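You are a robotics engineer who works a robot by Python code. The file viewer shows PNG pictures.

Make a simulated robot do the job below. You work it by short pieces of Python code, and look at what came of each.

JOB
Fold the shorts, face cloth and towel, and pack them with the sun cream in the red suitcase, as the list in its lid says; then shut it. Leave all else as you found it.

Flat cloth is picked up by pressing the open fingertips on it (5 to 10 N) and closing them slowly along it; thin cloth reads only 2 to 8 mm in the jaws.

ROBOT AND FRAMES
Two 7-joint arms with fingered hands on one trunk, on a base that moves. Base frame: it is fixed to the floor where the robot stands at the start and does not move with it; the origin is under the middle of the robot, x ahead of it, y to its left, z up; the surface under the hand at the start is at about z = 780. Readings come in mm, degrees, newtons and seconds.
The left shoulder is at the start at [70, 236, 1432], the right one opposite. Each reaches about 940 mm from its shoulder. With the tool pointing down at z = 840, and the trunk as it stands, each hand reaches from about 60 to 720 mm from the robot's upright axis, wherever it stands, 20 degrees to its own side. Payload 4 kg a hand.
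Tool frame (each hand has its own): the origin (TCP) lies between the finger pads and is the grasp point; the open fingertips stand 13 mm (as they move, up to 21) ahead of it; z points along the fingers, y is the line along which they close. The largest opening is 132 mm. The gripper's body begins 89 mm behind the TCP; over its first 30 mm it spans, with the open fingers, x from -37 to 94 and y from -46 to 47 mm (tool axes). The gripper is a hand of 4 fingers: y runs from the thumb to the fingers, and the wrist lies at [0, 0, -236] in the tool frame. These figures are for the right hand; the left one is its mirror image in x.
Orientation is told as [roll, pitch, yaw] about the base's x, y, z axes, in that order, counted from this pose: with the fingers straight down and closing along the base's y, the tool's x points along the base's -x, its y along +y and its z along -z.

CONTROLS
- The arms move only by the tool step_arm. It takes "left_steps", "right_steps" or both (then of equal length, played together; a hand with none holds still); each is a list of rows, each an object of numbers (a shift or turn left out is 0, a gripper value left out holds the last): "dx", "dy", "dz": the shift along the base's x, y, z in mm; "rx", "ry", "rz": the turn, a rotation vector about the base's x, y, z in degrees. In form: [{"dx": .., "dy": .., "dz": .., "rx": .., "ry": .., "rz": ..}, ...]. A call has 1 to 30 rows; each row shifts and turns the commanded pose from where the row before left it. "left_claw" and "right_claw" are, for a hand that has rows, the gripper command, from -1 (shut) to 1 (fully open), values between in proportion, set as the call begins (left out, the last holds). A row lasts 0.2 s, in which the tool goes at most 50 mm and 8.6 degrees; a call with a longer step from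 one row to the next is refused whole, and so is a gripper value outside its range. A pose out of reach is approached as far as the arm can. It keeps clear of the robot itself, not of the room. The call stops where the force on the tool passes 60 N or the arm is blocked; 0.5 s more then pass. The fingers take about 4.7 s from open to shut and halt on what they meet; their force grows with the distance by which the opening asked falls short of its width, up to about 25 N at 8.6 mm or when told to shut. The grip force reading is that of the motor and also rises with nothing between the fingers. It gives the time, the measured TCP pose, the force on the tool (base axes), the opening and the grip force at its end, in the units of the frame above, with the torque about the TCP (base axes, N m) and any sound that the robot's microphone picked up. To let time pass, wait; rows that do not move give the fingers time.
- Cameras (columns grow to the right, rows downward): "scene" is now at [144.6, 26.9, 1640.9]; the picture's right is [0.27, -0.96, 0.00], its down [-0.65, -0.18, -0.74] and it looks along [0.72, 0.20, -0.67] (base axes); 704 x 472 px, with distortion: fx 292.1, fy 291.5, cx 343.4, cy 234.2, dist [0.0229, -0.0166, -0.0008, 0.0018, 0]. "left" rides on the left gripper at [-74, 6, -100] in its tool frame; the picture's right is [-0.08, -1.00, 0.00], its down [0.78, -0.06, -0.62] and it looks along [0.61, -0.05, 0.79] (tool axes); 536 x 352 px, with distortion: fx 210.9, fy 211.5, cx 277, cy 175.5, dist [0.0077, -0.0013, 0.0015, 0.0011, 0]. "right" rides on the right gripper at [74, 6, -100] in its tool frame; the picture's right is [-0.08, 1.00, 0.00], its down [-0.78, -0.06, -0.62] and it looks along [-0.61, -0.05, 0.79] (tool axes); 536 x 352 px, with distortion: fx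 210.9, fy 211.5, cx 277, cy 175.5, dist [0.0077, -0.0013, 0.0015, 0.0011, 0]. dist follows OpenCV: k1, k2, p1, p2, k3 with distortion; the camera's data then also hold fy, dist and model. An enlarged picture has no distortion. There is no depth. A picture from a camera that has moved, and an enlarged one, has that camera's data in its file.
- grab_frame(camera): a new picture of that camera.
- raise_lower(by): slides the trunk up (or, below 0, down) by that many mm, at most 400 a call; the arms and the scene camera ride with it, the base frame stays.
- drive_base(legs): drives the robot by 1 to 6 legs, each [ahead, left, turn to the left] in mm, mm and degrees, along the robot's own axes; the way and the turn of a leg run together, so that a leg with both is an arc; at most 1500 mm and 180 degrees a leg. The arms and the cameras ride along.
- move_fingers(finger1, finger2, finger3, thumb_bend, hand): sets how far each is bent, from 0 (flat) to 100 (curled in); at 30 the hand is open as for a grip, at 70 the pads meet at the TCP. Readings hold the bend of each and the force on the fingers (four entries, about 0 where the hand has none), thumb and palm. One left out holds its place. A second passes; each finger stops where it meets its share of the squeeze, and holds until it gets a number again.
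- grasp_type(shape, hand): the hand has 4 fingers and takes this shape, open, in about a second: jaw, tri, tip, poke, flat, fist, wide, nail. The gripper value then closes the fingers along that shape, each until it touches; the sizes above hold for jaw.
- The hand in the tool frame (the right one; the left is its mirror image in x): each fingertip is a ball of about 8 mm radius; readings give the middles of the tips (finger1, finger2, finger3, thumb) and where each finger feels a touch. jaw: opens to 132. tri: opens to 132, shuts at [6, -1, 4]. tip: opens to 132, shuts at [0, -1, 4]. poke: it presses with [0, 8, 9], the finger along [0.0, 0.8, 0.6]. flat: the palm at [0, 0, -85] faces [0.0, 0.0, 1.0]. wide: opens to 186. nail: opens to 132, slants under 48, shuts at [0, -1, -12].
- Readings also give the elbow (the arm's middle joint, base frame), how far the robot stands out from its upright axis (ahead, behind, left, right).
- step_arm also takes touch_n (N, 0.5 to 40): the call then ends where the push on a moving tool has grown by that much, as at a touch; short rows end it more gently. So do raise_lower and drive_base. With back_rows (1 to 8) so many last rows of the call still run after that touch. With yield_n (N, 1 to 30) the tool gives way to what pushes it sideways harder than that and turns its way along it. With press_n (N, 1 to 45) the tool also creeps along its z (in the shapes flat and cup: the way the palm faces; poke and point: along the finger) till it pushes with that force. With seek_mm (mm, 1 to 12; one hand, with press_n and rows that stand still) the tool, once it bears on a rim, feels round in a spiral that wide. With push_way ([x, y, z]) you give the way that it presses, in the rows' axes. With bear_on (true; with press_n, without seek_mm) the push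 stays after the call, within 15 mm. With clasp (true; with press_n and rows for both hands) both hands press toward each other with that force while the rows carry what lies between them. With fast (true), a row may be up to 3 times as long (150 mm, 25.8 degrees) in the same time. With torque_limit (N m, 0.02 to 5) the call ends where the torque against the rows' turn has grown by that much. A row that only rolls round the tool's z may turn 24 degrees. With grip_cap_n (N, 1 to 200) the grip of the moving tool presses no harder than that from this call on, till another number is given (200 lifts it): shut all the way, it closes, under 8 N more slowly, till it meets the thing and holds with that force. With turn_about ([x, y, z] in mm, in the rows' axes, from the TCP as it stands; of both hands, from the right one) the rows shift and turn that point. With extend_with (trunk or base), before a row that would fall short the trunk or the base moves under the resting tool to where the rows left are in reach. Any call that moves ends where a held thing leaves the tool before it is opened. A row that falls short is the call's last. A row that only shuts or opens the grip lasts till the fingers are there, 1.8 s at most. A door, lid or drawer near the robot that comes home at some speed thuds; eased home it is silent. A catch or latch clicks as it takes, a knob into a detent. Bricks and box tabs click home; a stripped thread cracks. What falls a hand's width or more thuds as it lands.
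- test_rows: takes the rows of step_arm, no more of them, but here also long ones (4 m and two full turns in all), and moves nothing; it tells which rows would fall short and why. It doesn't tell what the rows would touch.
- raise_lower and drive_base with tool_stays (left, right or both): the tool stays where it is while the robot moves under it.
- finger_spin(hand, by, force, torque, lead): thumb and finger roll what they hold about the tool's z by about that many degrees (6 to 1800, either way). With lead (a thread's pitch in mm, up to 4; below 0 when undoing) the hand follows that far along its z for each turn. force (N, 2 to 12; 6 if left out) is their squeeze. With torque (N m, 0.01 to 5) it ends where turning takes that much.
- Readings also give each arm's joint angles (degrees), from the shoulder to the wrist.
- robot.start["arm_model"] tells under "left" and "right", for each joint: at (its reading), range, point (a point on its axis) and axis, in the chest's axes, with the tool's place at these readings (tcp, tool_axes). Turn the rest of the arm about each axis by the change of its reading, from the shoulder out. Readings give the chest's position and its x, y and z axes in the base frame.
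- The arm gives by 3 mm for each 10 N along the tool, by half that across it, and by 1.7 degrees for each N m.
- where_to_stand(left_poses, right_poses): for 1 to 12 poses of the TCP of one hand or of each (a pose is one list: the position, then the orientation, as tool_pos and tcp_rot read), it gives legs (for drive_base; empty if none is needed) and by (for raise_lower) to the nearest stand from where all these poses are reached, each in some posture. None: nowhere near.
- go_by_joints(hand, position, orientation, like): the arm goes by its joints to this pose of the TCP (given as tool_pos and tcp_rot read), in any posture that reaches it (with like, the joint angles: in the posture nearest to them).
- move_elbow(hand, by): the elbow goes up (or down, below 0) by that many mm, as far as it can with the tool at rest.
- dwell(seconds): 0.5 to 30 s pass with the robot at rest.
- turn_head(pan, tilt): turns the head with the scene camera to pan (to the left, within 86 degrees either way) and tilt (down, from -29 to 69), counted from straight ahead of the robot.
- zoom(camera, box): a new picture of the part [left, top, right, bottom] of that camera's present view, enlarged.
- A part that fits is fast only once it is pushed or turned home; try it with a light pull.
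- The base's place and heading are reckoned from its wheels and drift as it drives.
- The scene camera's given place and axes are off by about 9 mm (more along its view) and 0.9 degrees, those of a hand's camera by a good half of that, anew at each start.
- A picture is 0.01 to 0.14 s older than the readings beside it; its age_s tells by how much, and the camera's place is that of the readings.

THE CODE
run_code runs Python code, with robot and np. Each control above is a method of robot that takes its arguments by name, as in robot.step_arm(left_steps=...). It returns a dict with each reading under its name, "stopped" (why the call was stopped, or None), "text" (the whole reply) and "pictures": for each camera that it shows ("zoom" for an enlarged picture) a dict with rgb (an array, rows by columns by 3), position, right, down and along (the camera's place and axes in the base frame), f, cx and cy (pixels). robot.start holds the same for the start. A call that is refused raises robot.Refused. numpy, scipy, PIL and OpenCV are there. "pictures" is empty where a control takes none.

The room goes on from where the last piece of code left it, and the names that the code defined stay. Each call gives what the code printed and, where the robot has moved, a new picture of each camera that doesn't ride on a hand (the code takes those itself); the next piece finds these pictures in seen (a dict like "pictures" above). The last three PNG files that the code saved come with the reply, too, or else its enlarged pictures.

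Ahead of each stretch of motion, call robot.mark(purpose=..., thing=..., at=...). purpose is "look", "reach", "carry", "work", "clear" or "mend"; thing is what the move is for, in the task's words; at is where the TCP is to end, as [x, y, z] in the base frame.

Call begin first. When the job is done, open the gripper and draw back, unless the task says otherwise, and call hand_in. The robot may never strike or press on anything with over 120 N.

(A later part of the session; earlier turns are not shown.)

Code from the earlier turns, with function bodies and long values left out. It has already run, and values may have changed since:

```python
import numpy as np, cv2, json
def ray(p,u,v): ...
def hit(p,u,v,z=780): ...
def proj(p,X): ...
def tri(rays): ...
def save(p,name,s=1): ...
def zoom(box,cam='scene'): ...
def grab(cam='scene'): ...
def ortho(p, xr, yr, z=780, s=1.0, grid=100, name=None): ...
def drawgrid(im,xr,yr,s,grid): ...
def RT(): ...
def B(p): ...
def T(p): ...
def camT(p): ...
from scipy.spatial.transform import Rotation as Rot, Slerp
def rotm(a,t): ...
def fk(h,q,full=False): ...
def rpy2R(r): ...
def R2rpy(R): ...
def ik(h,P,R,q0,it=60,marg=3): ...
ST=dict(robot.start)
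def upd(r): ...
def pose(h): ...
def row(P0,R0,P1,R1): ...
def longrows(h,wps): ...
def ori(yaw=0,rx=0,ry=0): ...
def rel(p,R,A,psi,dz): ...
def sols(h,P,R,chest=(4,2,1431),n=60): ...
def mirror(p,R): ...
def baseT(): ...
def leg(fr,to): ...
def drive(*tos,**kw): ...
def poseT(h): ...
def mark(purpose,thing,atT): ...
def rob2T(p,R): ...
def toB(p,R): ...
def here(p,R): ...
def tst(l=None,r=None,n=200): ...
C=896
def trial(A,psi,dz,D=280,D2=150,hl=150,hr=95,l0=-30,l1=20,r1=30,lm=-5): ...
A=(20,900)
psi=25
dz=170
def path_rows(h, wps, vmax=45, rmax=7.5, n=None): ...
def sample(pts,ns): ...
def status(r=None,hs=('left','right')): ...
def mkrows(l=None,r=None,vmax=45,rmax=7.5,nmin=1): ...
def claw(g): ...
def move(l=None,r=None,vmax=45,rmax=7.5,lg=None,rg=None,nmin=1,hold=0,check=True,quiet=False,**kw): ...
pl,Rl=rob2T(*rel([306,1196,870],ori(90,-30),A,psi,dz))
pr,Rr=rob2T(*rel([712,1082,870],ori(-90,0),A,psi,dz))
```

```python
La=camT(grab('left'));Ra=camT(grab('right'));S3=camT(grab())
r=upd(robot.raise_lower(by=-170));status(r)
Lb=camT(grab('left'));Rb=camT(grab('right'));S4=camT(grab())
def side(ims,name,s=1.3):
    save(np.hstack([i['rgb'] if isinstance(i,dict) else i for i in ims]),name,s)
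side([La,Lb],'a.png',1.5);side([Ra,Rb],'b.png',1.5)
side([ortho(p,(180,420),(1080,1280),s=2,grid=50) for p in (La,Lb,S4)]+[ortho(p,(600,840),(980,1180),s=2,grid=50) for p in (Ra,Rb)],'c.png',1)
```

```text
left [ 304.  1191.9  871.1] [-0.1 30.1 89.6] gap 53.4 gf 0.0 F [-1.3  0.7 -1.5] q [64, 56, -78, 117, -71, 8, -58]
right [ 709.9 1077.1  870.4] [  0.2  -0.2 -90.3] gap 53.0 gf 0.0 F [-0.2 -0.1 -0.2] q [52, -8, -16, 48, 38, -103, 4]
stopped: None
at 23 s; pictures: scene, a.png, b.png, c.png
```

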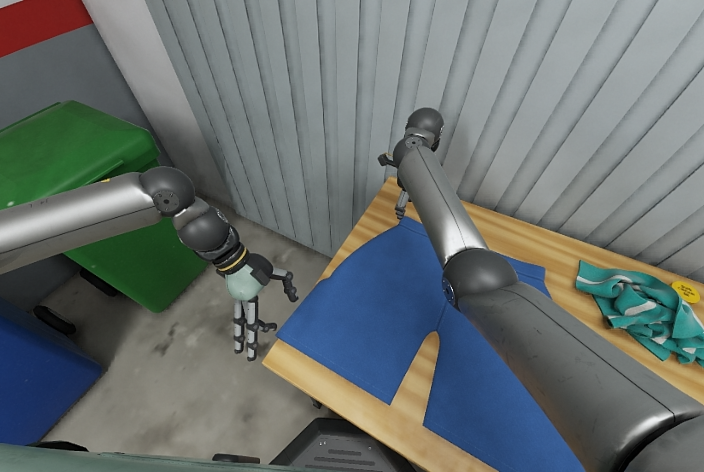

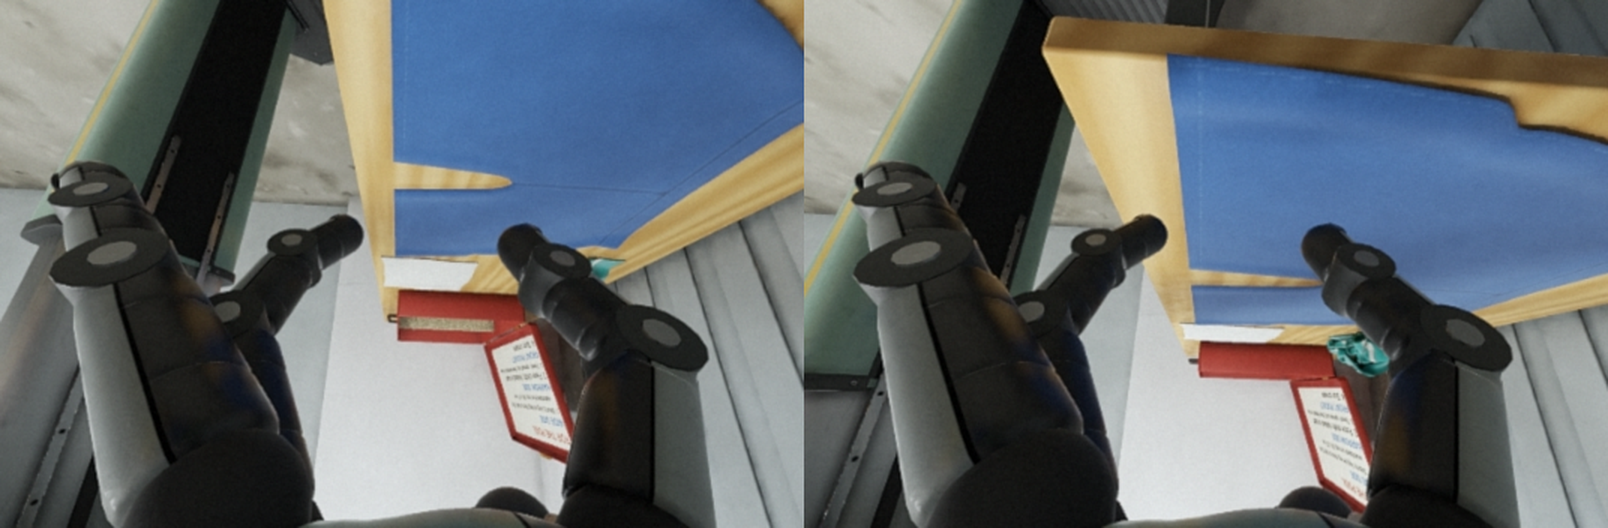

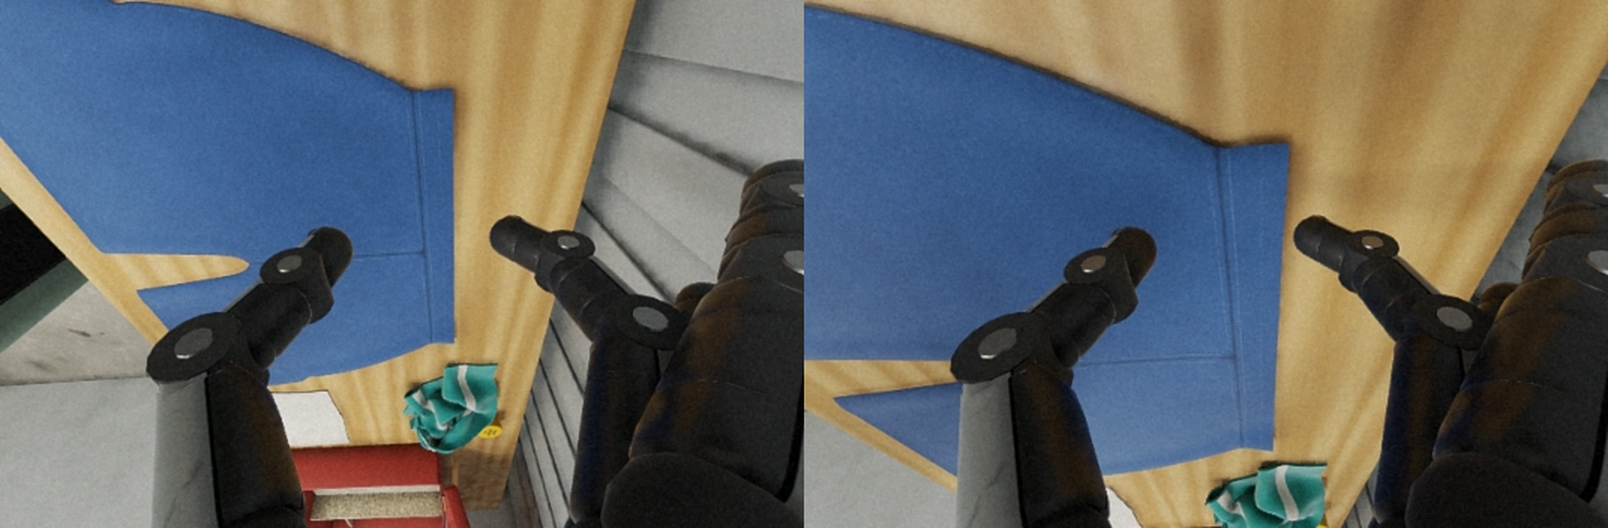

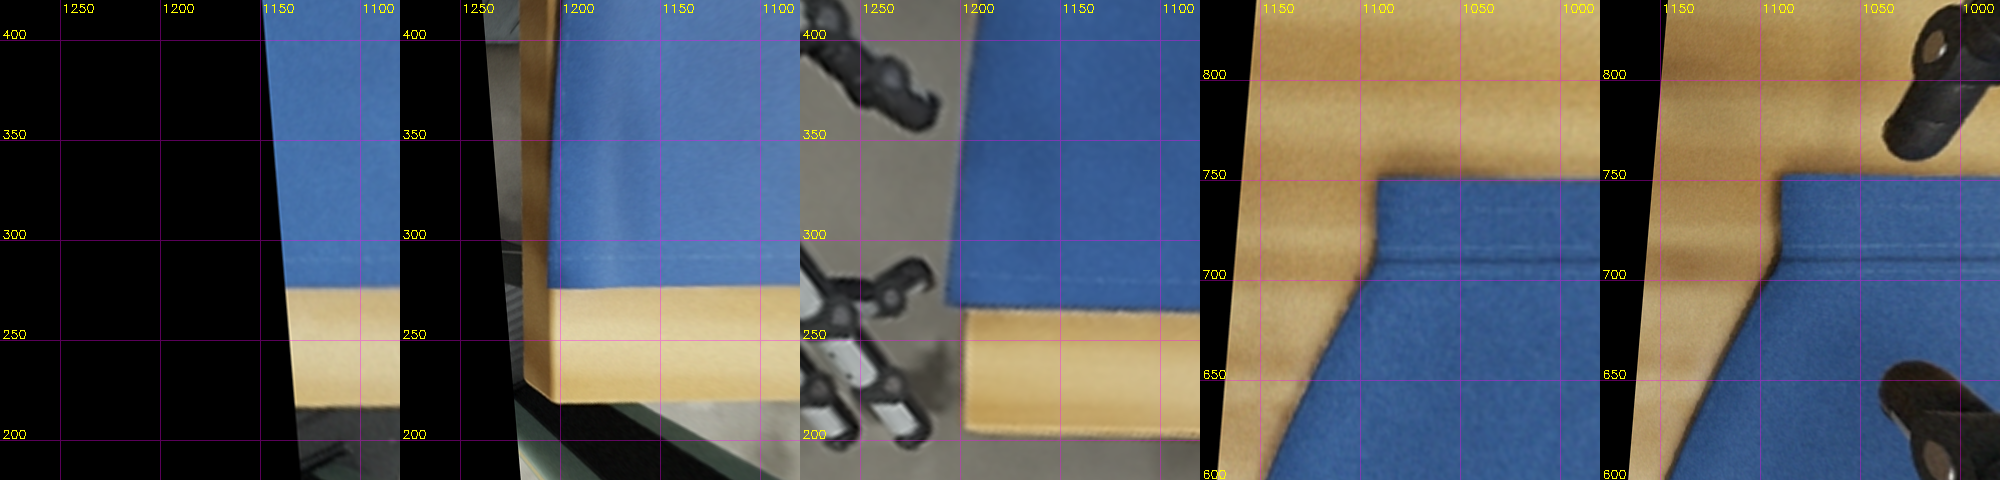

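```python
mark('reach','shorts',[712,1076,797])
move(l=[([316,1195,806],ori(90,-30))],r=[([712,1076,806],ori(-90,0))],vmax=25)
still=lambda n:[dict(dx=0.0)]*n
r=upd(robot.step_arm(left_steps=still(5),right_steps=still(5),press_n=6,push_way=[0,0,-1]));print(r['text'])
status(r)
Lc=camT(grab('left'));Rc=camT(grab('right'));side([Lc,Rc],'a.png',1.5)
```

```text
left [ 315.3 1195.3  805. ] [-0.  30.1 89.6] gap 53.4 gf 0.0 F [-1.1  0.8 -1.1] q [58, 52, -81, 107, -67, 4, -66]
right [ 712.7 1074.2  805.8] [  0.1   0.1 -89.9] gap 53.0 gf 0.1 F [-0.3 -0.  -0.1] q [51, -10, -9, 40, 34, -91, 5]
stopped: None {"left joints allow a turn about the tool's z of": [110.0, -240.0], "right joints allow a turn about the tool's z of": [190.0, -260.0]}
clock: 26.3
left_tool_pos: [10.1, 1235.7, 794.2]
left_tcp_rot: [0.0, 30.2, 104.0]
left_wrist_force: [-0.9, 0.0, 2.5]
left_mean force: [-1.09, 0.39, -0.64]
left_ft_torque: [-0.26, -0.13, 0.1]
left_finger_gap: 53.8
left_grasp_force: 0.1
left_shape: tip
left_bend: [1.0, 54.0, 1.0, 54.0]
left_finger forces: [0.0, 0.1, 0.0, 0.0, 0.1, 0.1]
left_fingertips: [[-23.4, 101.9, -12.1], [0.0, 34.2, 5.3], [22.6, 102.0, -11.9], [-0.1, -37.9, 4.3]]
left_joint angles: [57.5, 51.9, -81.5, 105.6, -65.7, 4.2, -67.6]
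left_elbow: [-301.0, 1426.9, 1137.1]
right_tool_pos: [424.4, 1216.9, 795.5]
right_tcp_rot: [0.3, 0.2, -75.6]
right_wrist_force: [-0.5, 0.0, 4.6]
right_mean force: [-0.22, -0.2, 0.89]
right_ft_torque: [0.02, -0.15, 0.01]
right_finger_gap: 53.4
right_grasp_force: 0.1
right_shape: tip
right_bend: [0.0, 54.0, 0.0, 54.0]
right_finger forces: [0.1, 0.0, 0.1, 0.0, 0.0, 0.0]
right_fingertips: [[22.8, 103.2, -12.7], [-0.2, 33.3, 5.2], [-22.9, 103.3, -13.2], [0.1, -36.9, 2.5]]
right_joint angles: [50.7, -10.5, -7.5, 37.8, 32.4, -88.6, 5.1]
right_elbow: [176.1, 966.0, 1070.0]
left joints allow a turn about the tool's z of: [110.0, -240.0]
right joints allow a turn about the tool's z of: [180.0, -250.0]
trunk travel left (down, up): [-740.0, 200.0]
robot x, y, heading: [-204.9, 876.2, 39.4]
stands out: [820.0, 290.0, 560.0, 300.0]
chest position: [-202.9, 877.1, 1261.3]
chest axes: [[0.7759, 0.6308, -0.0028], [-0.6308, 0.7759, -0.001], [0.0016, 0.0026, 1.0]]
head pan, tilt: [3.1, 52.1]
left [ 315.  1194.9  794.2] [ 0.  30.2 89.7] gap 53.8 gf 0.1 F [-0.9  0.2  2.5] q [58, 52, -82, 106, -66, 4, -68]
right [ 711.8 1074.4  795.5] [  0.3   0.2 -89.9] gap 53.4 gf 0.1 F [-0.5  0.1  4.6] q [51, -10, -8, 38, 32, -89, 5]
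stopped: None {'left_mean force': [-1.09, 0.39, -0.64], 'right_mean force': [-0.22, -0.2, 0.89], "left joints allow a turn about the tool's z of": [110.0, -240.0], "right joints allow a turn about the tool's z of": [180.0, -250.0]}
at 26 s; pictures: scene, a.png
```

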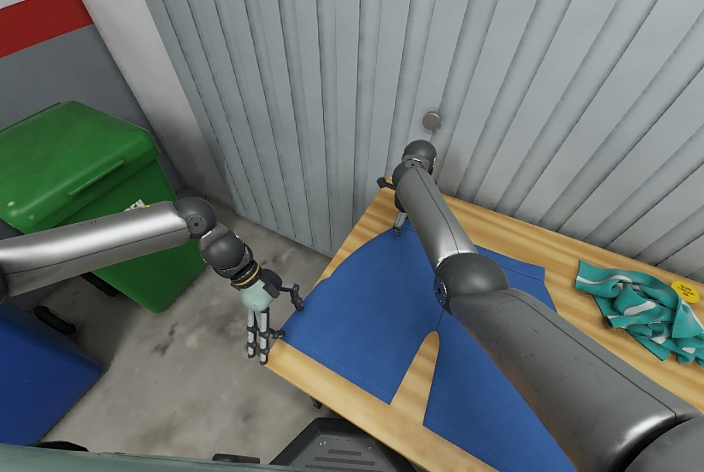

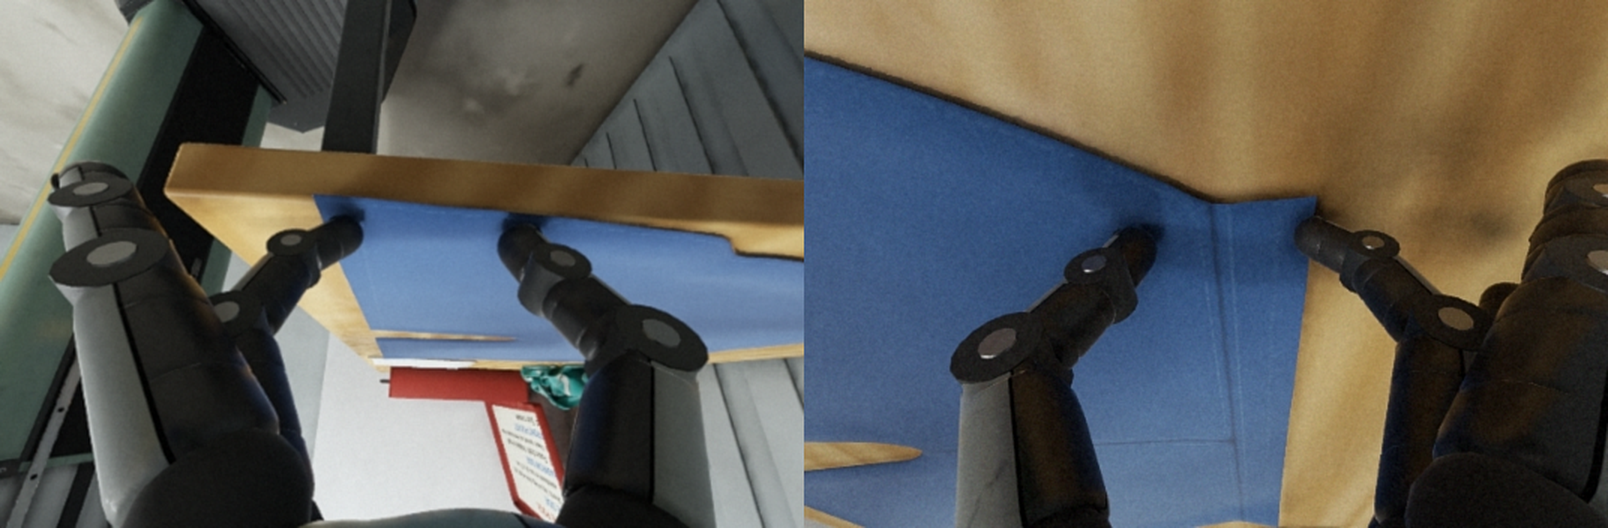

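```python
mark('work','shorts',[712,1076,795])
r=upd(robot.step_arm(left_steps=still(3),right_steps=still(3),press_n=7,push_way=[0,0,-1]));status(r)
r=upd(robot.step_arm(left_steps=still(11),right_steps=still(11),press_n=7,push_way=[0,0,-1],left_claw=-1,right_claw=-1));status(r)
print(ST['left_fingertips'],ST['right_fingertips'],ST['left_finger forces'],ST['right_finger forces'])
Lc=camT(grab('left'));Rc=camT(grab('right'));side([Lc,Rc],'a.png',1.5)
side([zoom([200,90,380,210],'left'),zoom([200,90,380,210],'right')],'b.png',1.5)
```

```text
left [ 315.5 1195.   794. ] [ 0.2 30.3 89.7] gap 53.4 gf 0.0 F [-1.5 -0.   8.6] q [58, 52, -82, 105, -66, 4, -68]
right [ 712.  1074.5  795.8] [  0.1   0.2 -89.9] gap 52.3 gf 0.1 F [-1.6 -1.4  8.4] q [51, -10, -7, 37, 32, -88, 5]
stopped: None {'left_mean force': [-1.35, 0.31, 6.61], 'left_touch': [None, None, None, [-6.1, -40.9, 14.5]], 'right_mean force': [-0.91, -1.06, 6.72], "left joints allow a turn about the tool's z of": [110.0, -240.0], "right joints allow a turn about the tool's z of": [180.0, -250.0]}
left [ 317.  1195.2  795.2] [-0.4 30.  90. ] gap 0.0 gf 24.4 F [0.9 0.8 6.4] q [58, 52, -81, 106, -66, 4, -67]
right [ 710.5 1074.7  794.2] [ -0.4   0.1 -89.9] gap 14.4 gf 24.9 F [-3.8 -0.9  6.9] q [51, -11, -7, 36, 32, -88, 6]
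stopped: None {'left_mean force': [0.89, 0.99, 6.71], 'left_touch': [None, None, None, [-5.6, -15.0, 15.3]], 'right_mean force': [-3.38, -1.54, 6.84], "left joints allow a turn about the tool's z of": [110.0, -240.0], "right joints allow a turn about the tool's z of": [180.0, -250.0]}
[[-22.4, 77.3, 4.5], [0.2, 4.7, 6.5], [22.9, 78.8, 4.0], [0.0, -13.4, 5.3]] [[23.2, 76.6, 3.5], [0.1, -9.2, -1.1], [-22.8, 76.6, 3.3], [-0.2, -28.9, 3.7]] [0.0, 0.1, 0.0, 0.0, 2.8, 0.0] [0.0, 0.0, 0.0, 0.0, 0.1, 0.1]
at 33 s; pictures: scene, a.png, b.png
```

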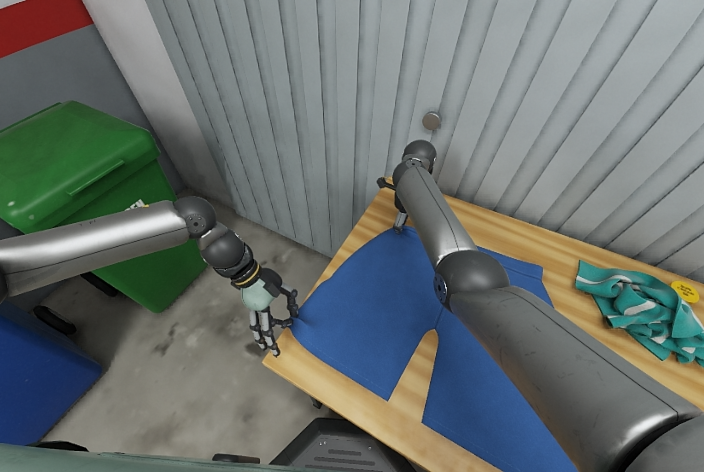

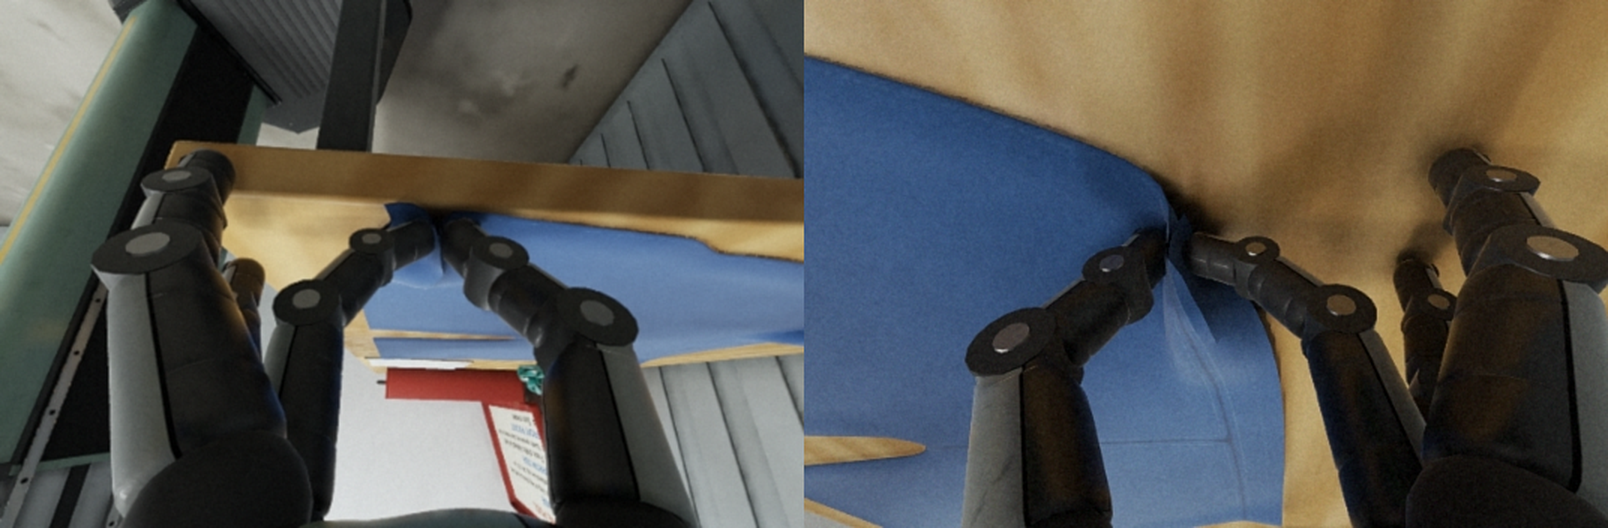

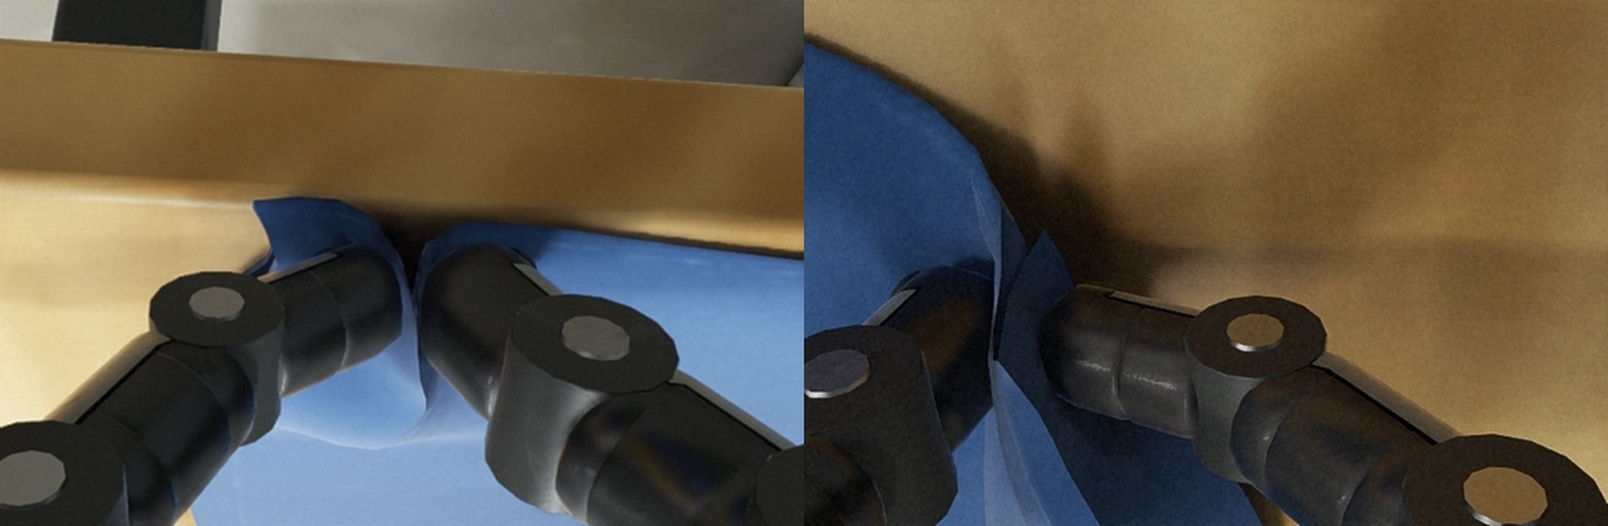

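```python
A1=baseT()
def emu(p,R,A):   # pose seen from stand A=(u,v,psi), expressed at the present stand
    return here(*rel(p,R,A[:2],A[2],0))
for hl,lm in ((255,-35),(230,-35),(255,-45)):
  for v3,l1 in ((450,10),(420,15),(470,0)):
    A3=(A1[0],v3,A1[2])
    L=[([332,1190,825],ori(90,-30),A1),([332,C+130,790+hl],ori(90,lm),A1),([332,C-100,790+hl],ori(90,lm),A3),([332,C-220,790+170],ori(90,-10),A3),([332,599,808],ori(90,l1),A3)]
    Rr=[([700,1072,822],ori(-90,0),A1),([700,C+110,790+130],ori(-90,30),A1),([700,C-120,790+130],ori(-90,30),A3),([700,C-158,790+75],ori(-90,30),A3),([700,718,812],ori(-90,30),A3)]
    print(hl,lm,v3,l1,tst([emu(*x) for x in L],[emu(*x) for x in Rr],140))
mark('work','shorts',[700,718,812])
move(l=[([328,1191,822],ori(90,-30))],r=[([702,1071,820],ori(-90,3))],vmax=8)
print(ST['left_fingertips'],ST['right_fingertips'])
Lc=camT(grab('left'));Rc=camT(grab('right'));side([Lc,Rc],'a.png',1.5)
```

```text
255 -35 450 10 ["right hand would fall short: row 3, 4, 5 (row 3: the arm would meet the robot's body; short by 95.0 mm and 0.0 degrees; another posture of t"]
255 -35 420 15 ["right hand would fall short: row 3, 4, 5 (row 3: the arm would meet the robot's body; short by 125.0 mm and 0.0 degrees; another posture of "]
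255 -35 470 0 ["right hand would fall short: row 3, 4, 5 (row 3: the arm would meet the robot's body; short by 75.0 mm and 0.0 degrees; another posture of t"]
230 -35 450 10 ["right hand would fall short: row 3, 4, 5 (row 3: the arm would meet the robot's body; short by 95.0 mm and 0.0 degrees; another posture of t"]
230 -35 420 15 ["right hand would fall short: row 3, 4, 5 (row 3: the arm would meet the robot's body; short by 125.0 mm and 0.0 degrees; another posture of "]
230 -35 470 0 ["right hand would fall short: row 3, 4, 5 (row 3: the arm would meet the robot's body; short by 75.0 mm and 0.0 degrees; another posture of t"]
255 -45 450 10 ["right hand would fall short: row 3, 4, 5 (row 3: the arm would meet the robot's body; short by 95.0 mm and 0.0 degrees; another posture of t"]
255 -45 420 15 ["right hand would fall short: row 3, 4, 5 (row 3: the arm would meet the robot's body; short by 125.0 mm and 0.0 degrees; another posture of "]
255 -45 470 0 ["right hand would fall short: row 3, 4, 5 (row 3: the arm would meet the robot's body; short by 75.0 mm and 0.0 degrees; another posture of t"]
left [ 325.7 1191.4  817.8] [ 0.2 30.  89.8] gap 0.0 gf 11.4 F [-1.   0.8 -1.5] q [60, 51, -80, 107, -68, 5, -64]
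right [ 702.7 1070.4  816.8] [  0.5   2.7 -89.9] gap 14.0 gf 24.9 F [-0.4 -0.6  0. ] q [46, -9, -10, 50, 36, -95, 2]
stopped: None {"left joints allow a turn about the tool's z of": [110.0, -240.0], "right joints allow a turn about the tool's z of": [210.0, -280.0]}
[[-22.4, 77.3, 4.5], [0.2, 4.7, 6.5], [22.9, 78.8, 4.0], [0.0, -13.4, 5.3]] [[23.2, 76.6, 3.5], [0.1, -9.2, -1.1], [-22.8, 76.6, 3.3], [-0.1, -28.1, 3.0]]
at 34 s; pictures: scene, a.png
```

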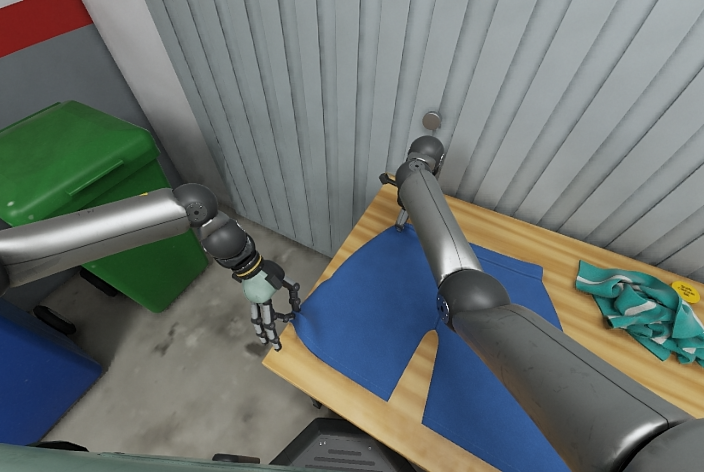

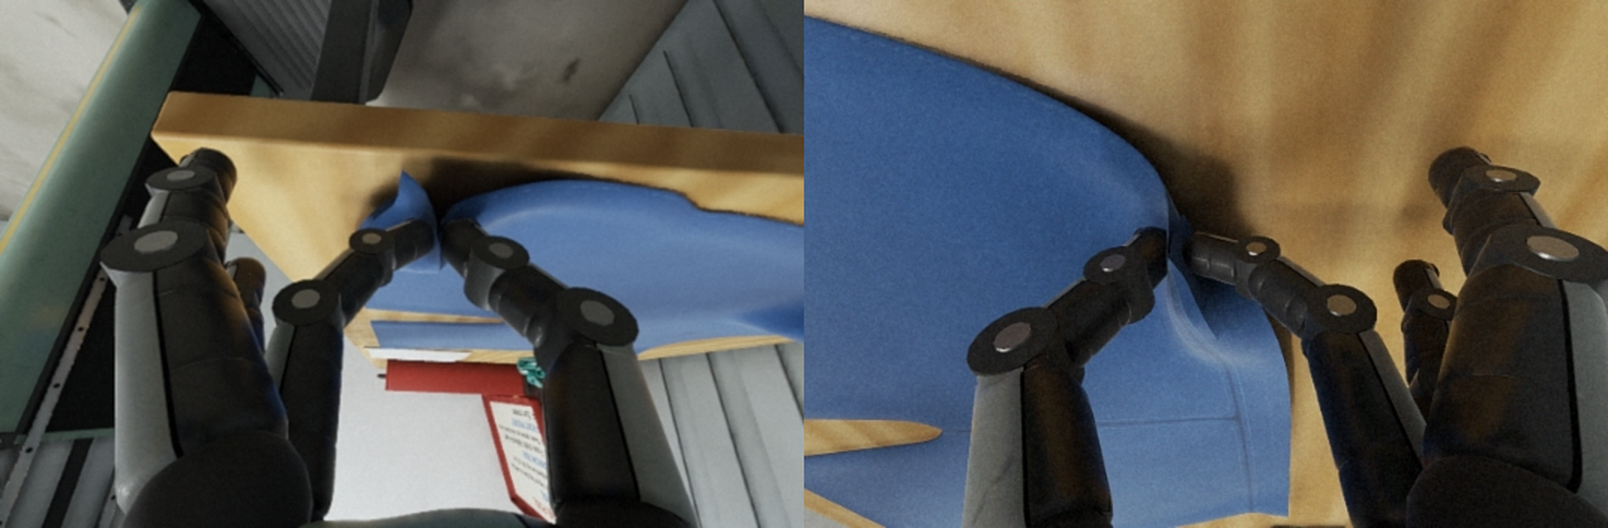

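```python
def plan(A3,l1,rl,r1=30,hl=250,lm=-35):
    L=[([332,C+130,790+hl],ori(90,lm),A1),([332,C-100,790+hl],ori(90,lm),A3),([332,C-220,790+170],ori(90,-10),A3),([332,599,812],ori(90,l1),A3)]
    Rr=[([704,C+110,790+130],ori(-90,rl),A1),([704,C-120,790+130],ori(-90,rl),A3),([704,C-158,790+75],ori(-90,r1),A3),([704,718,812],ori(-90,r1),A3)]
    return tst([emu(*x) for x in L],[emu(*x) for x in Rr],110)
for u3 in (-10,20):
  for ps in (25,33,40):
    for v3 in (520,470,420):
      print(u3,ps,v3,plan((u3,v3,ps),0,30))
```

```text
-10 25 520 ['left hand would fall short: row 4 (row 4: the arm would meet the other arm; short by 43.0 mm and 3.0 degrees; ']
-10 25 470 ['every row is in reach']
-10 25 420 ["right hand would fall short: row 2 (row 2: the arm would meet the robot's body; short by 97.0 mm and 0.0 degre"]
-10 33 520 ['left hand would fall short: row 4 (row 4: the arm would meet the other arm; short by 83.0 mm and 6.0 degrees; ']
-10 33 470 ['left hand would fall short: row 4 (row 4: the arm would meet the other arm; short by 25.0 mm and 1.0 degrees; ']
-10 33 420 ['every row is in reach']
-10 40 520 ['left hand would fall short: row 4 (row 4: the arm would meet the other arm; short by 94.0 mm and 6.0 degrees; ']
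-10 40 470 ['left hand would fall short: row 4 (row 4: the arm would meet the other arm; short by 39.0 mm and 2.0 degrees; ']
-10 40 420 ['every row is in reach']
20 25 520 ['left hand would fall short: row 4 (row 4: the arm would meet the other arm; short by 51.0 mm and 4.0 degrees; ', "right hand would fall short: row 2, 3, 4 (row 2: the arm would meet the robot's body; short by 9.0 mm and 0.0 "]
20 25 470 ["right hand would fall short: row 2, 3, 4 (row 2: the arm would meet the robot's body; short by 60.0 mm and 0.0"]
20 25 420 ["right hand would fall short: row 2, 3, 4 (row 2: the arm would meet the robot's body; short by 123.0 mm and 0."]
20 33 520 ['left hand would fall short: row 4 (row 4: the arm would meet the other arm; short by 73.0 mm and 5.0 degrees; ', 'right hand would fall short: row 4 (row 4: the arm would meet the other arm; short by 20.0 mm and 0.0 degrees;']
20 33 470 ['left hand would fall short: row 4 (row 4: the arm would meet the other arm; short by 16.0 mm and 1.0 degrees; ']
20 33 420 ['every row is in reach']
20 40 520 ['left hand would fall short: row 4 (row 4: the arm would meet the other arm; short by 77.0 mm and 5.0 degrees; ', 'right hand would fall short: row 4 (row 4: the arm would meet the other arm; short by 19.0 mm and 0.0 degrees;']
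20 40 470 ['left hand would fall short: row 4 (row 4: the arm would meet the other arm; short by 30.0 mm and 2.0 degrees; ']
20 40 420 ['every row is in reach']
at 34 s; pictures: scene
```

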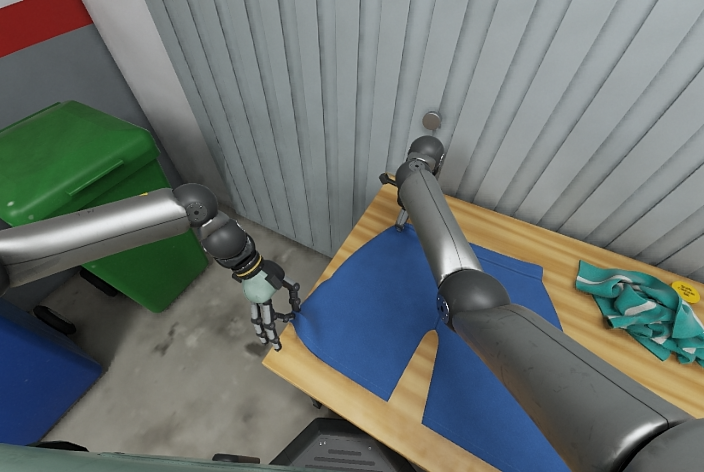

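```python
print(plan((0,400,37),15,30),plan((0,380,37),20,30))
move(l=[([332,C+245,790+135],ori(90,-33)),([332,C+135,790+245],ori(90,-35))],r=[([704,C+152,790+72],ori(-90,12)),([704,C+112,790+122],ori(-90,30))],vmax=25,rmax=4)
Sx=grab();Lc=camT(grab('left'));Rc=camT(grab('right'));side([Lc,Rc],'a.png',1.5)
```

```text
['left hand would fall short: row 4 (row 4: the arm would meet the other arm; short by 33.0 mm and 5.0 degrees; '] ['left hand would fall short: row 4 (row 4: the arm would meet the other arm; short by 34.0 mm and 6.0 degrees; ']
left [ 333.1 1031.9 1034.8] [ 0.3 35.2 90.4] gap 0.0 gf 11.5 F [-0.6  0.8 -2.3] q [82, 38, -72, 129, -71, 16, -20]
right [ 705.3 1006.9  910.8] [ -0.1  30.3 -90.3] gap 14.0 gf 25.4 F [-0.3 -0.4 -0.4] q [38, -10, 15, 81, 37, -111, -16]
stopped: None {"left joints allow a turn about the tool's z of": [150.0, -190.0], "right joints allow a turn about the tool's z of": [200.0, -100.0]}
at 38 s; pictures: scene, a.png
```

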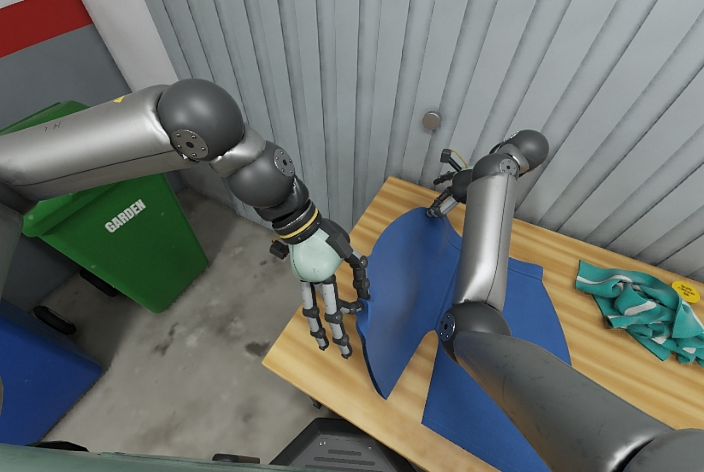

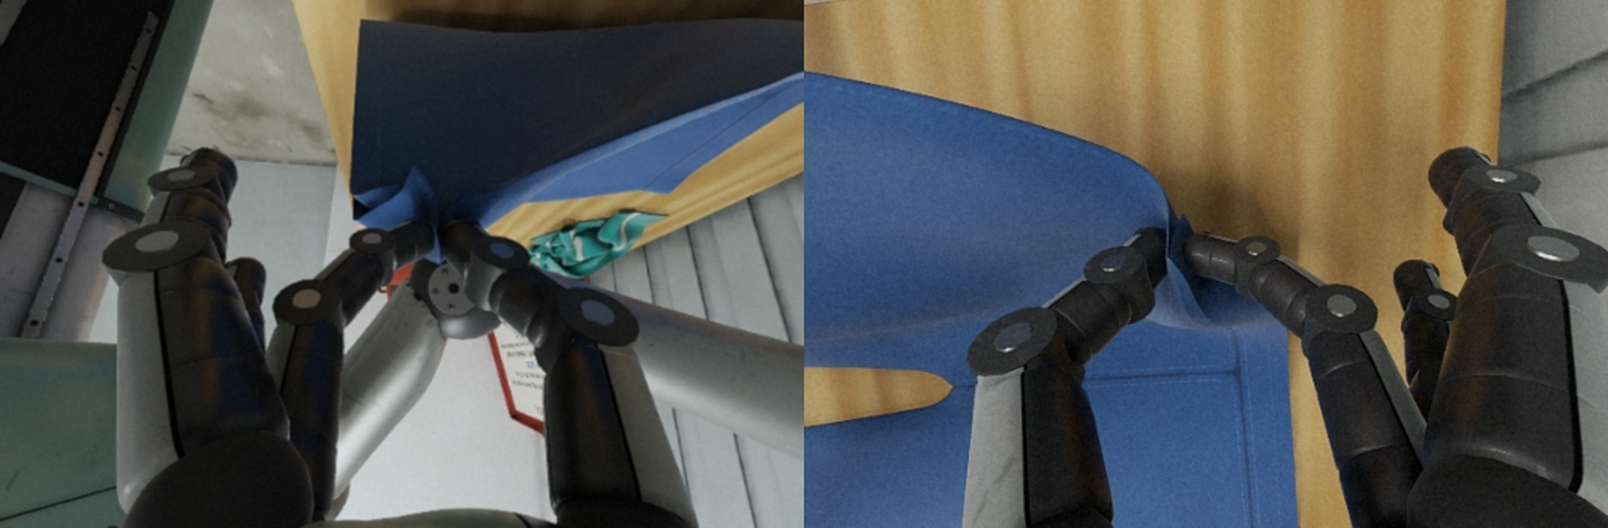

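```python
drive((A1[0],A1[1]-238,A1[2]));status()
def plan2(A3,l1,r1=30):
    L=[(*poseT('left'),A3),([332,C-220,790+170],ori(90,-10),A3),([332,599,812],ori(90,l1),A3)]
    Rr=[(*poseT('right'),A3),([704,C-158,790+75],ori(-90,r1),A3),([704,718,812],ori(-90,r1),A3)]
    return tst([emu(*x) for x in L],[emu(*x) for x in Rr],110)
for A3 in [(0,420,33),(0,390,33),(10,380,37),(10,350,40),(20,350,37),(-10,440,28)]:
    for l1 in (0,12): print(A3,l1,plan2(A3,l1))
```

```text
drive [[-101.0, -215.5, 0.0]] -> [ 15.3 674.   24.6] None
left [ 331.2  801.5 1034.3] [ 0.3 35.1 90.1] gap 0.0 gf 10.9 F [-0.8  0.8 -2.1] q [82, 38, -72, 129, -71, 16, -20]
right [703.3 774.5 910.7] [ -0.1  30.3 -90.7] gap 14.0 gf 25.4 F [-0.7 -0.  -0.1] q [38, -10, 14, 81, 37, -111, -16]
(0, 420, 33) 0 ['every row is in reach']
(0, 420, 33) 12 ['left hand would fall short: row 3 (row 3: the arm would meet the other arm; short by 25.0 mm and 3.0 degrees; ']
(0, 390, 33) 0 ['every row is in reach']
(0, 390, 33) 12 ['every row is in reach']
(10, 380, 37) 0 ['every row is in reach']
(10, 380, 37) 12 ['left hand would fall short: row 3 (row 3: the arm would meet the other arm; short by 7.0 mm and 1.0 degrees; a']
(10, 350, 40) 0 ['every row is in reach']
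(10, 350, 40) 12 ['every row is in reach']
(20, 350, 37) 0 ['every row is in reach']
(20, 350, 37) 12 ['every row is in reach']
(-10, 440, 28) 0 ['every row is in reach']
(-10, 440, 28) 12 ['left hand would fall short: row 3 (row 3: the arm would meet the other arm; short by 16.0 mm and 2.0 degrees; ']
at 41 s; pictures: scene
```

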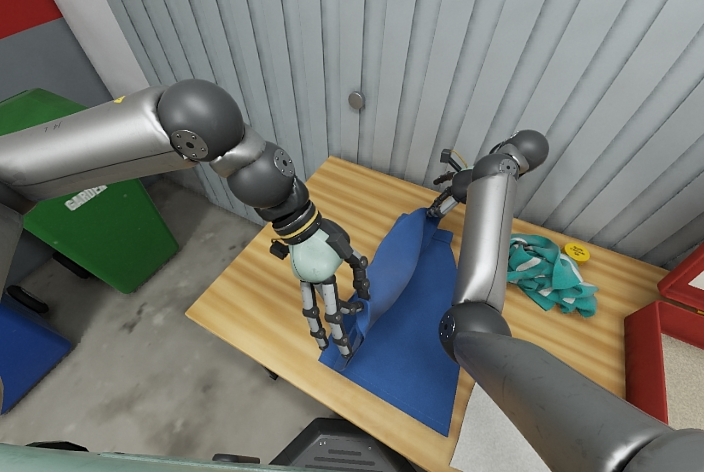

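```python
drive((5,368,35),tool_stays='both');status()
S5=camT(grab());Lc=camT(grab('left'));Rc=camT(grab('right'));side([Lc,Rc],'a.png',1.5)
ortho(S5,(150,950),(450,1250),s=1.1,name='o0.png');
```

```text
drive [[-161.2, -260.8, 10.4]] -> [  8.  364.9  34.6] None
left [ 335.9  805.9 1033.5] [-0.  35.  89.5] gap 0.0 gf 11.2 F [-1.5  0.7 -2.1] q [100, 41, -99, 83, -84, 42, -81]
right [708.4 777.4 910.5] [  0.2  30.2 -90.6] gap 13.7 gf 24.9 F [-0.5 -0.5 -0.6] q [65, -18, 28, 34, 30, -74, 2]
at 49 s; pictures: scene, a.png, o0.png
```

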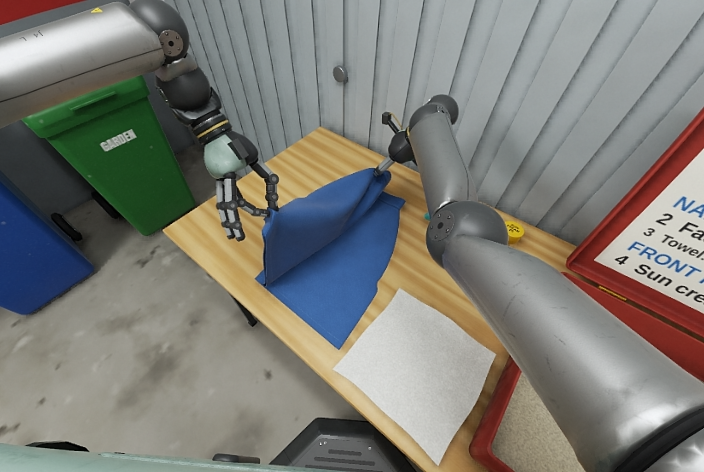

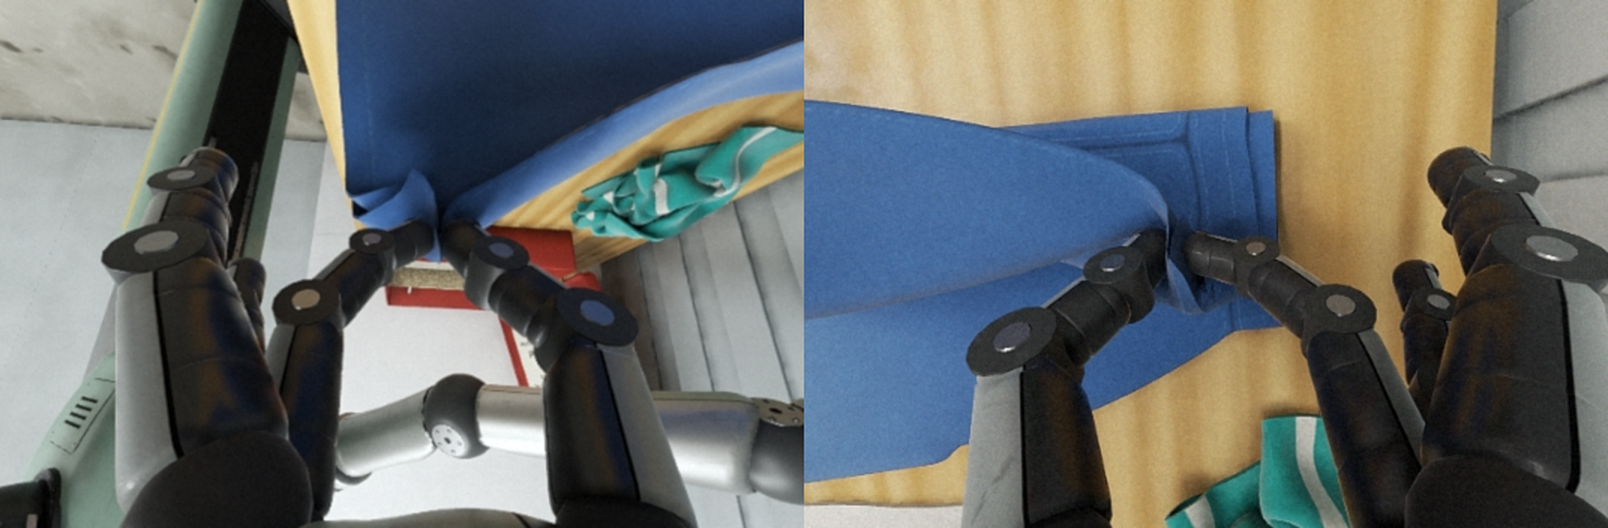

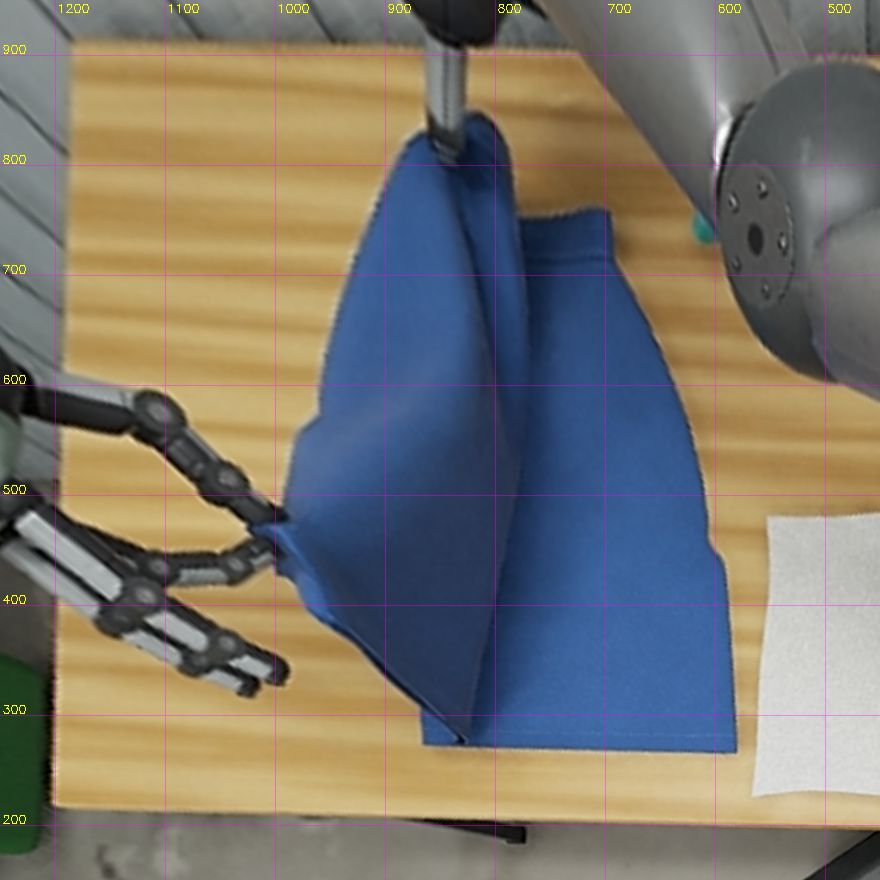

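```python
ortho(Rc,(550,850),(620,1000),s=2,grid=50,name='o0.png')
def lay(l1,r1):
    L=[([334,C-220,790+170],ori(90,(l1-35)/2+5)),([334,602,815],ori(90,l1))]
    Rr=[([708,C-158,790+80],ori(-90,(30+r1)/2)),([708,716,822],ori(-90,r1))]
    return L,Rr
for l1 in (12,20,30):
    for r1 in (30,45,60):
        L,Rr=lay(l1,r1);print(l1,r1,tst([toB(*x) for x in L],[toB(*x) for x in Rr],110))
```

```text
12 30 ['every row is in reach']
12 45 ['left hand would fall short: row 2 (row 2: the arm would meet the other arm; short by 4.0 mm and 0.0 degrees; t']
12 60 ['left hand would fall short: row 2 (row 2: the arm would meet the other arm; short by 4.0 mm and 0.0 degrees; t']
20 30 ['left hand would fall short: row 2 (row 2: the arm would meet the other arm; short by 18.0 mm and 2.0 degrees; ']
20 45 ['left hand would fall short: row 2 (row 2: the arm would meet the other arm; short by 38.0 mm and 5.0 degrees; ']
20 60 ['left hand would fall short: row 2 (row 2: the arm would meet the other arm; short by 38.0 mm and 5.0 degrees; ']
30 30 ['left hand would fall short: row 2 (row 2: the arm would meet the other arm; short by 52.0 mm and 9.0 degrees; ']
30 45 ['left hand would fall short: row 2 (row 2: the arm would meet the other arm; short by 65.0 mm and 11.0 degrees;']
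30 60 ['left hand would fall short: row 2 (row 2: the arm would meet the other arm; short by 75.0 mm and 13.0 degrees;']
at 49 s; pictures: scene, o0.png
```

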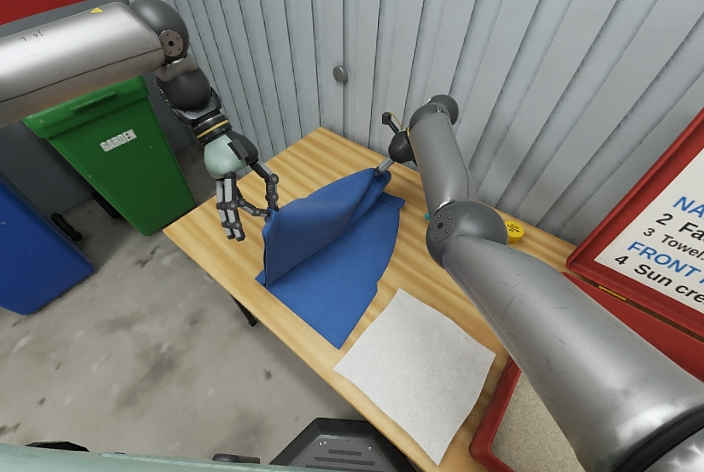

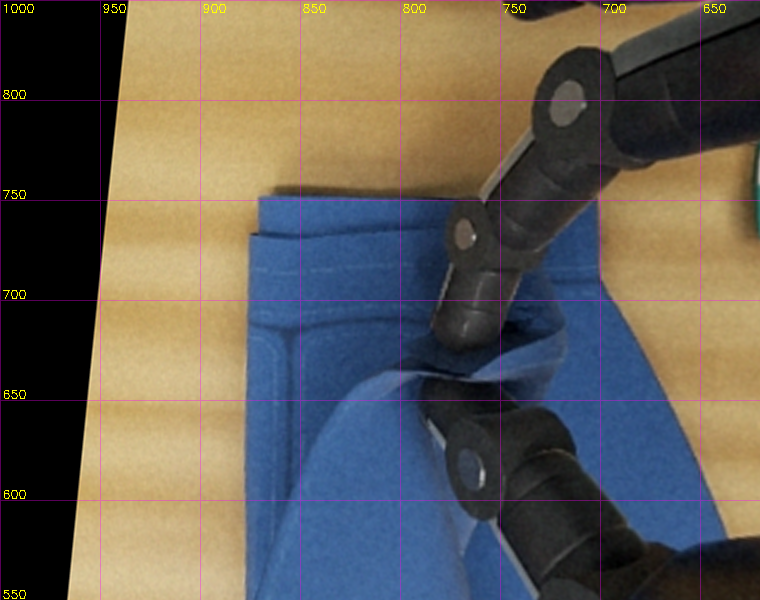

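```python
a=camT(zoom([215,160,425,360]));b=camT(zoom([150,30,400,250],'right'));c=camT(zoom([150,0,450,200],'left'))
print(a['rgb'].shape)
```

```text
(474, 704, 3)
at 49 s; pictures: 211_zoom.png, 212_zoom.png, 213_zoom.png
```

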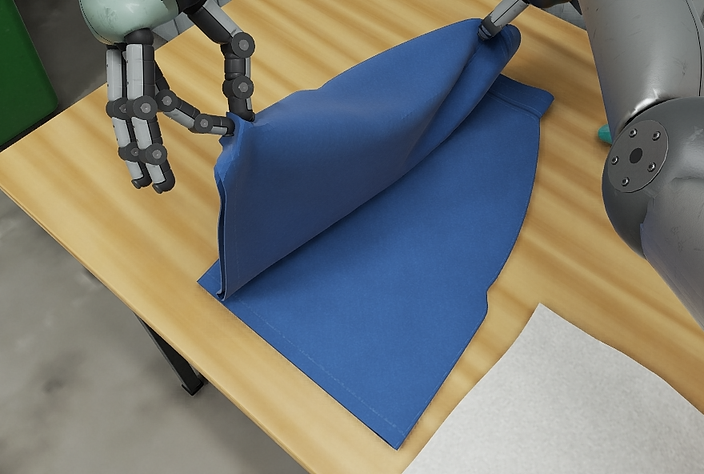

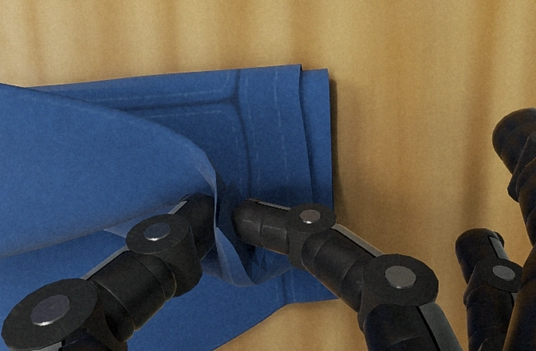

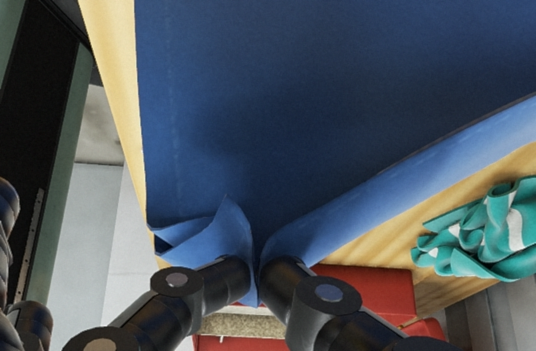

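```python
L=[([334,845,1040],ori(90,-30)),([334,770,1012],ori(90,-15)),([334,690,950],ori(90,0)),([334,640,870],ori(90,12)),([334,624,818],ori(90,18))]
Rr=[([708,800,912],ori(-90,38)),([708,785,898],ori(-90,46)),([708,765,875],ori(-90,53)),([708,750,848],ori(-90,58)),([708,742,824],ori(-90,60))]
print(tst([toB(*x) for x in L],[toB(*x) for x in Rr]))
move(l=L,r=Rr,vmax=25,rmax=4)
S5=camT(grab());Lc=camT(grab('left'));Rc=camT(grab('right'));side([Lc,Rc],'a.png',1.5)
ortho(S5,(150,950),(450,1250),s=1.1,name='o0.png');
```

```text
['left hand would fall short: row 5 (row 5: the arm would meet the other arm; short by 14.0 mm and 1.0 degrees; the last pose is in reach with the trunk moved by 50.0 mm; with extend_with the robot look']
Traceback (most recent call last):
  File "code30", line 5, in <module>
    move(l=L,r=Rr,vmax=25,rmax=4)
    ~~~~^^^^^^^^^^^^^^^^^^^^^^^^^
  File "code19", line 37, in move
    if 'fall short' in t: raise RuntimeError(t)
                          ^^^^^^^^^^^^^^^^^^^^^
RuntimeError: left hand would fall short: row 18 (row 18: the arm would meet the other arm; short by 15.0 mm and 2.0 degrees; the last pose is in reach with the trunk moved by 50.0 mm; with extend_with the robot looks for a place from which the rows are in reach)
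left fingertips at the last pose, as now bent (base frame): [[89.0, 689.0, 822.0], [165.0, 686.0, 813.0], [100.0, 647.0, 807.0], [182.0, 691.0, 814.0]]
right fingertips at the last pose, as now bent (base frame): [[572.0, 927.0, 843.0], [493.0, 890.0, 825.0], [578.0, 904.0, 803.0], [474.0, 889.0, 823.0]]
at 49 s; pictures: scene
```

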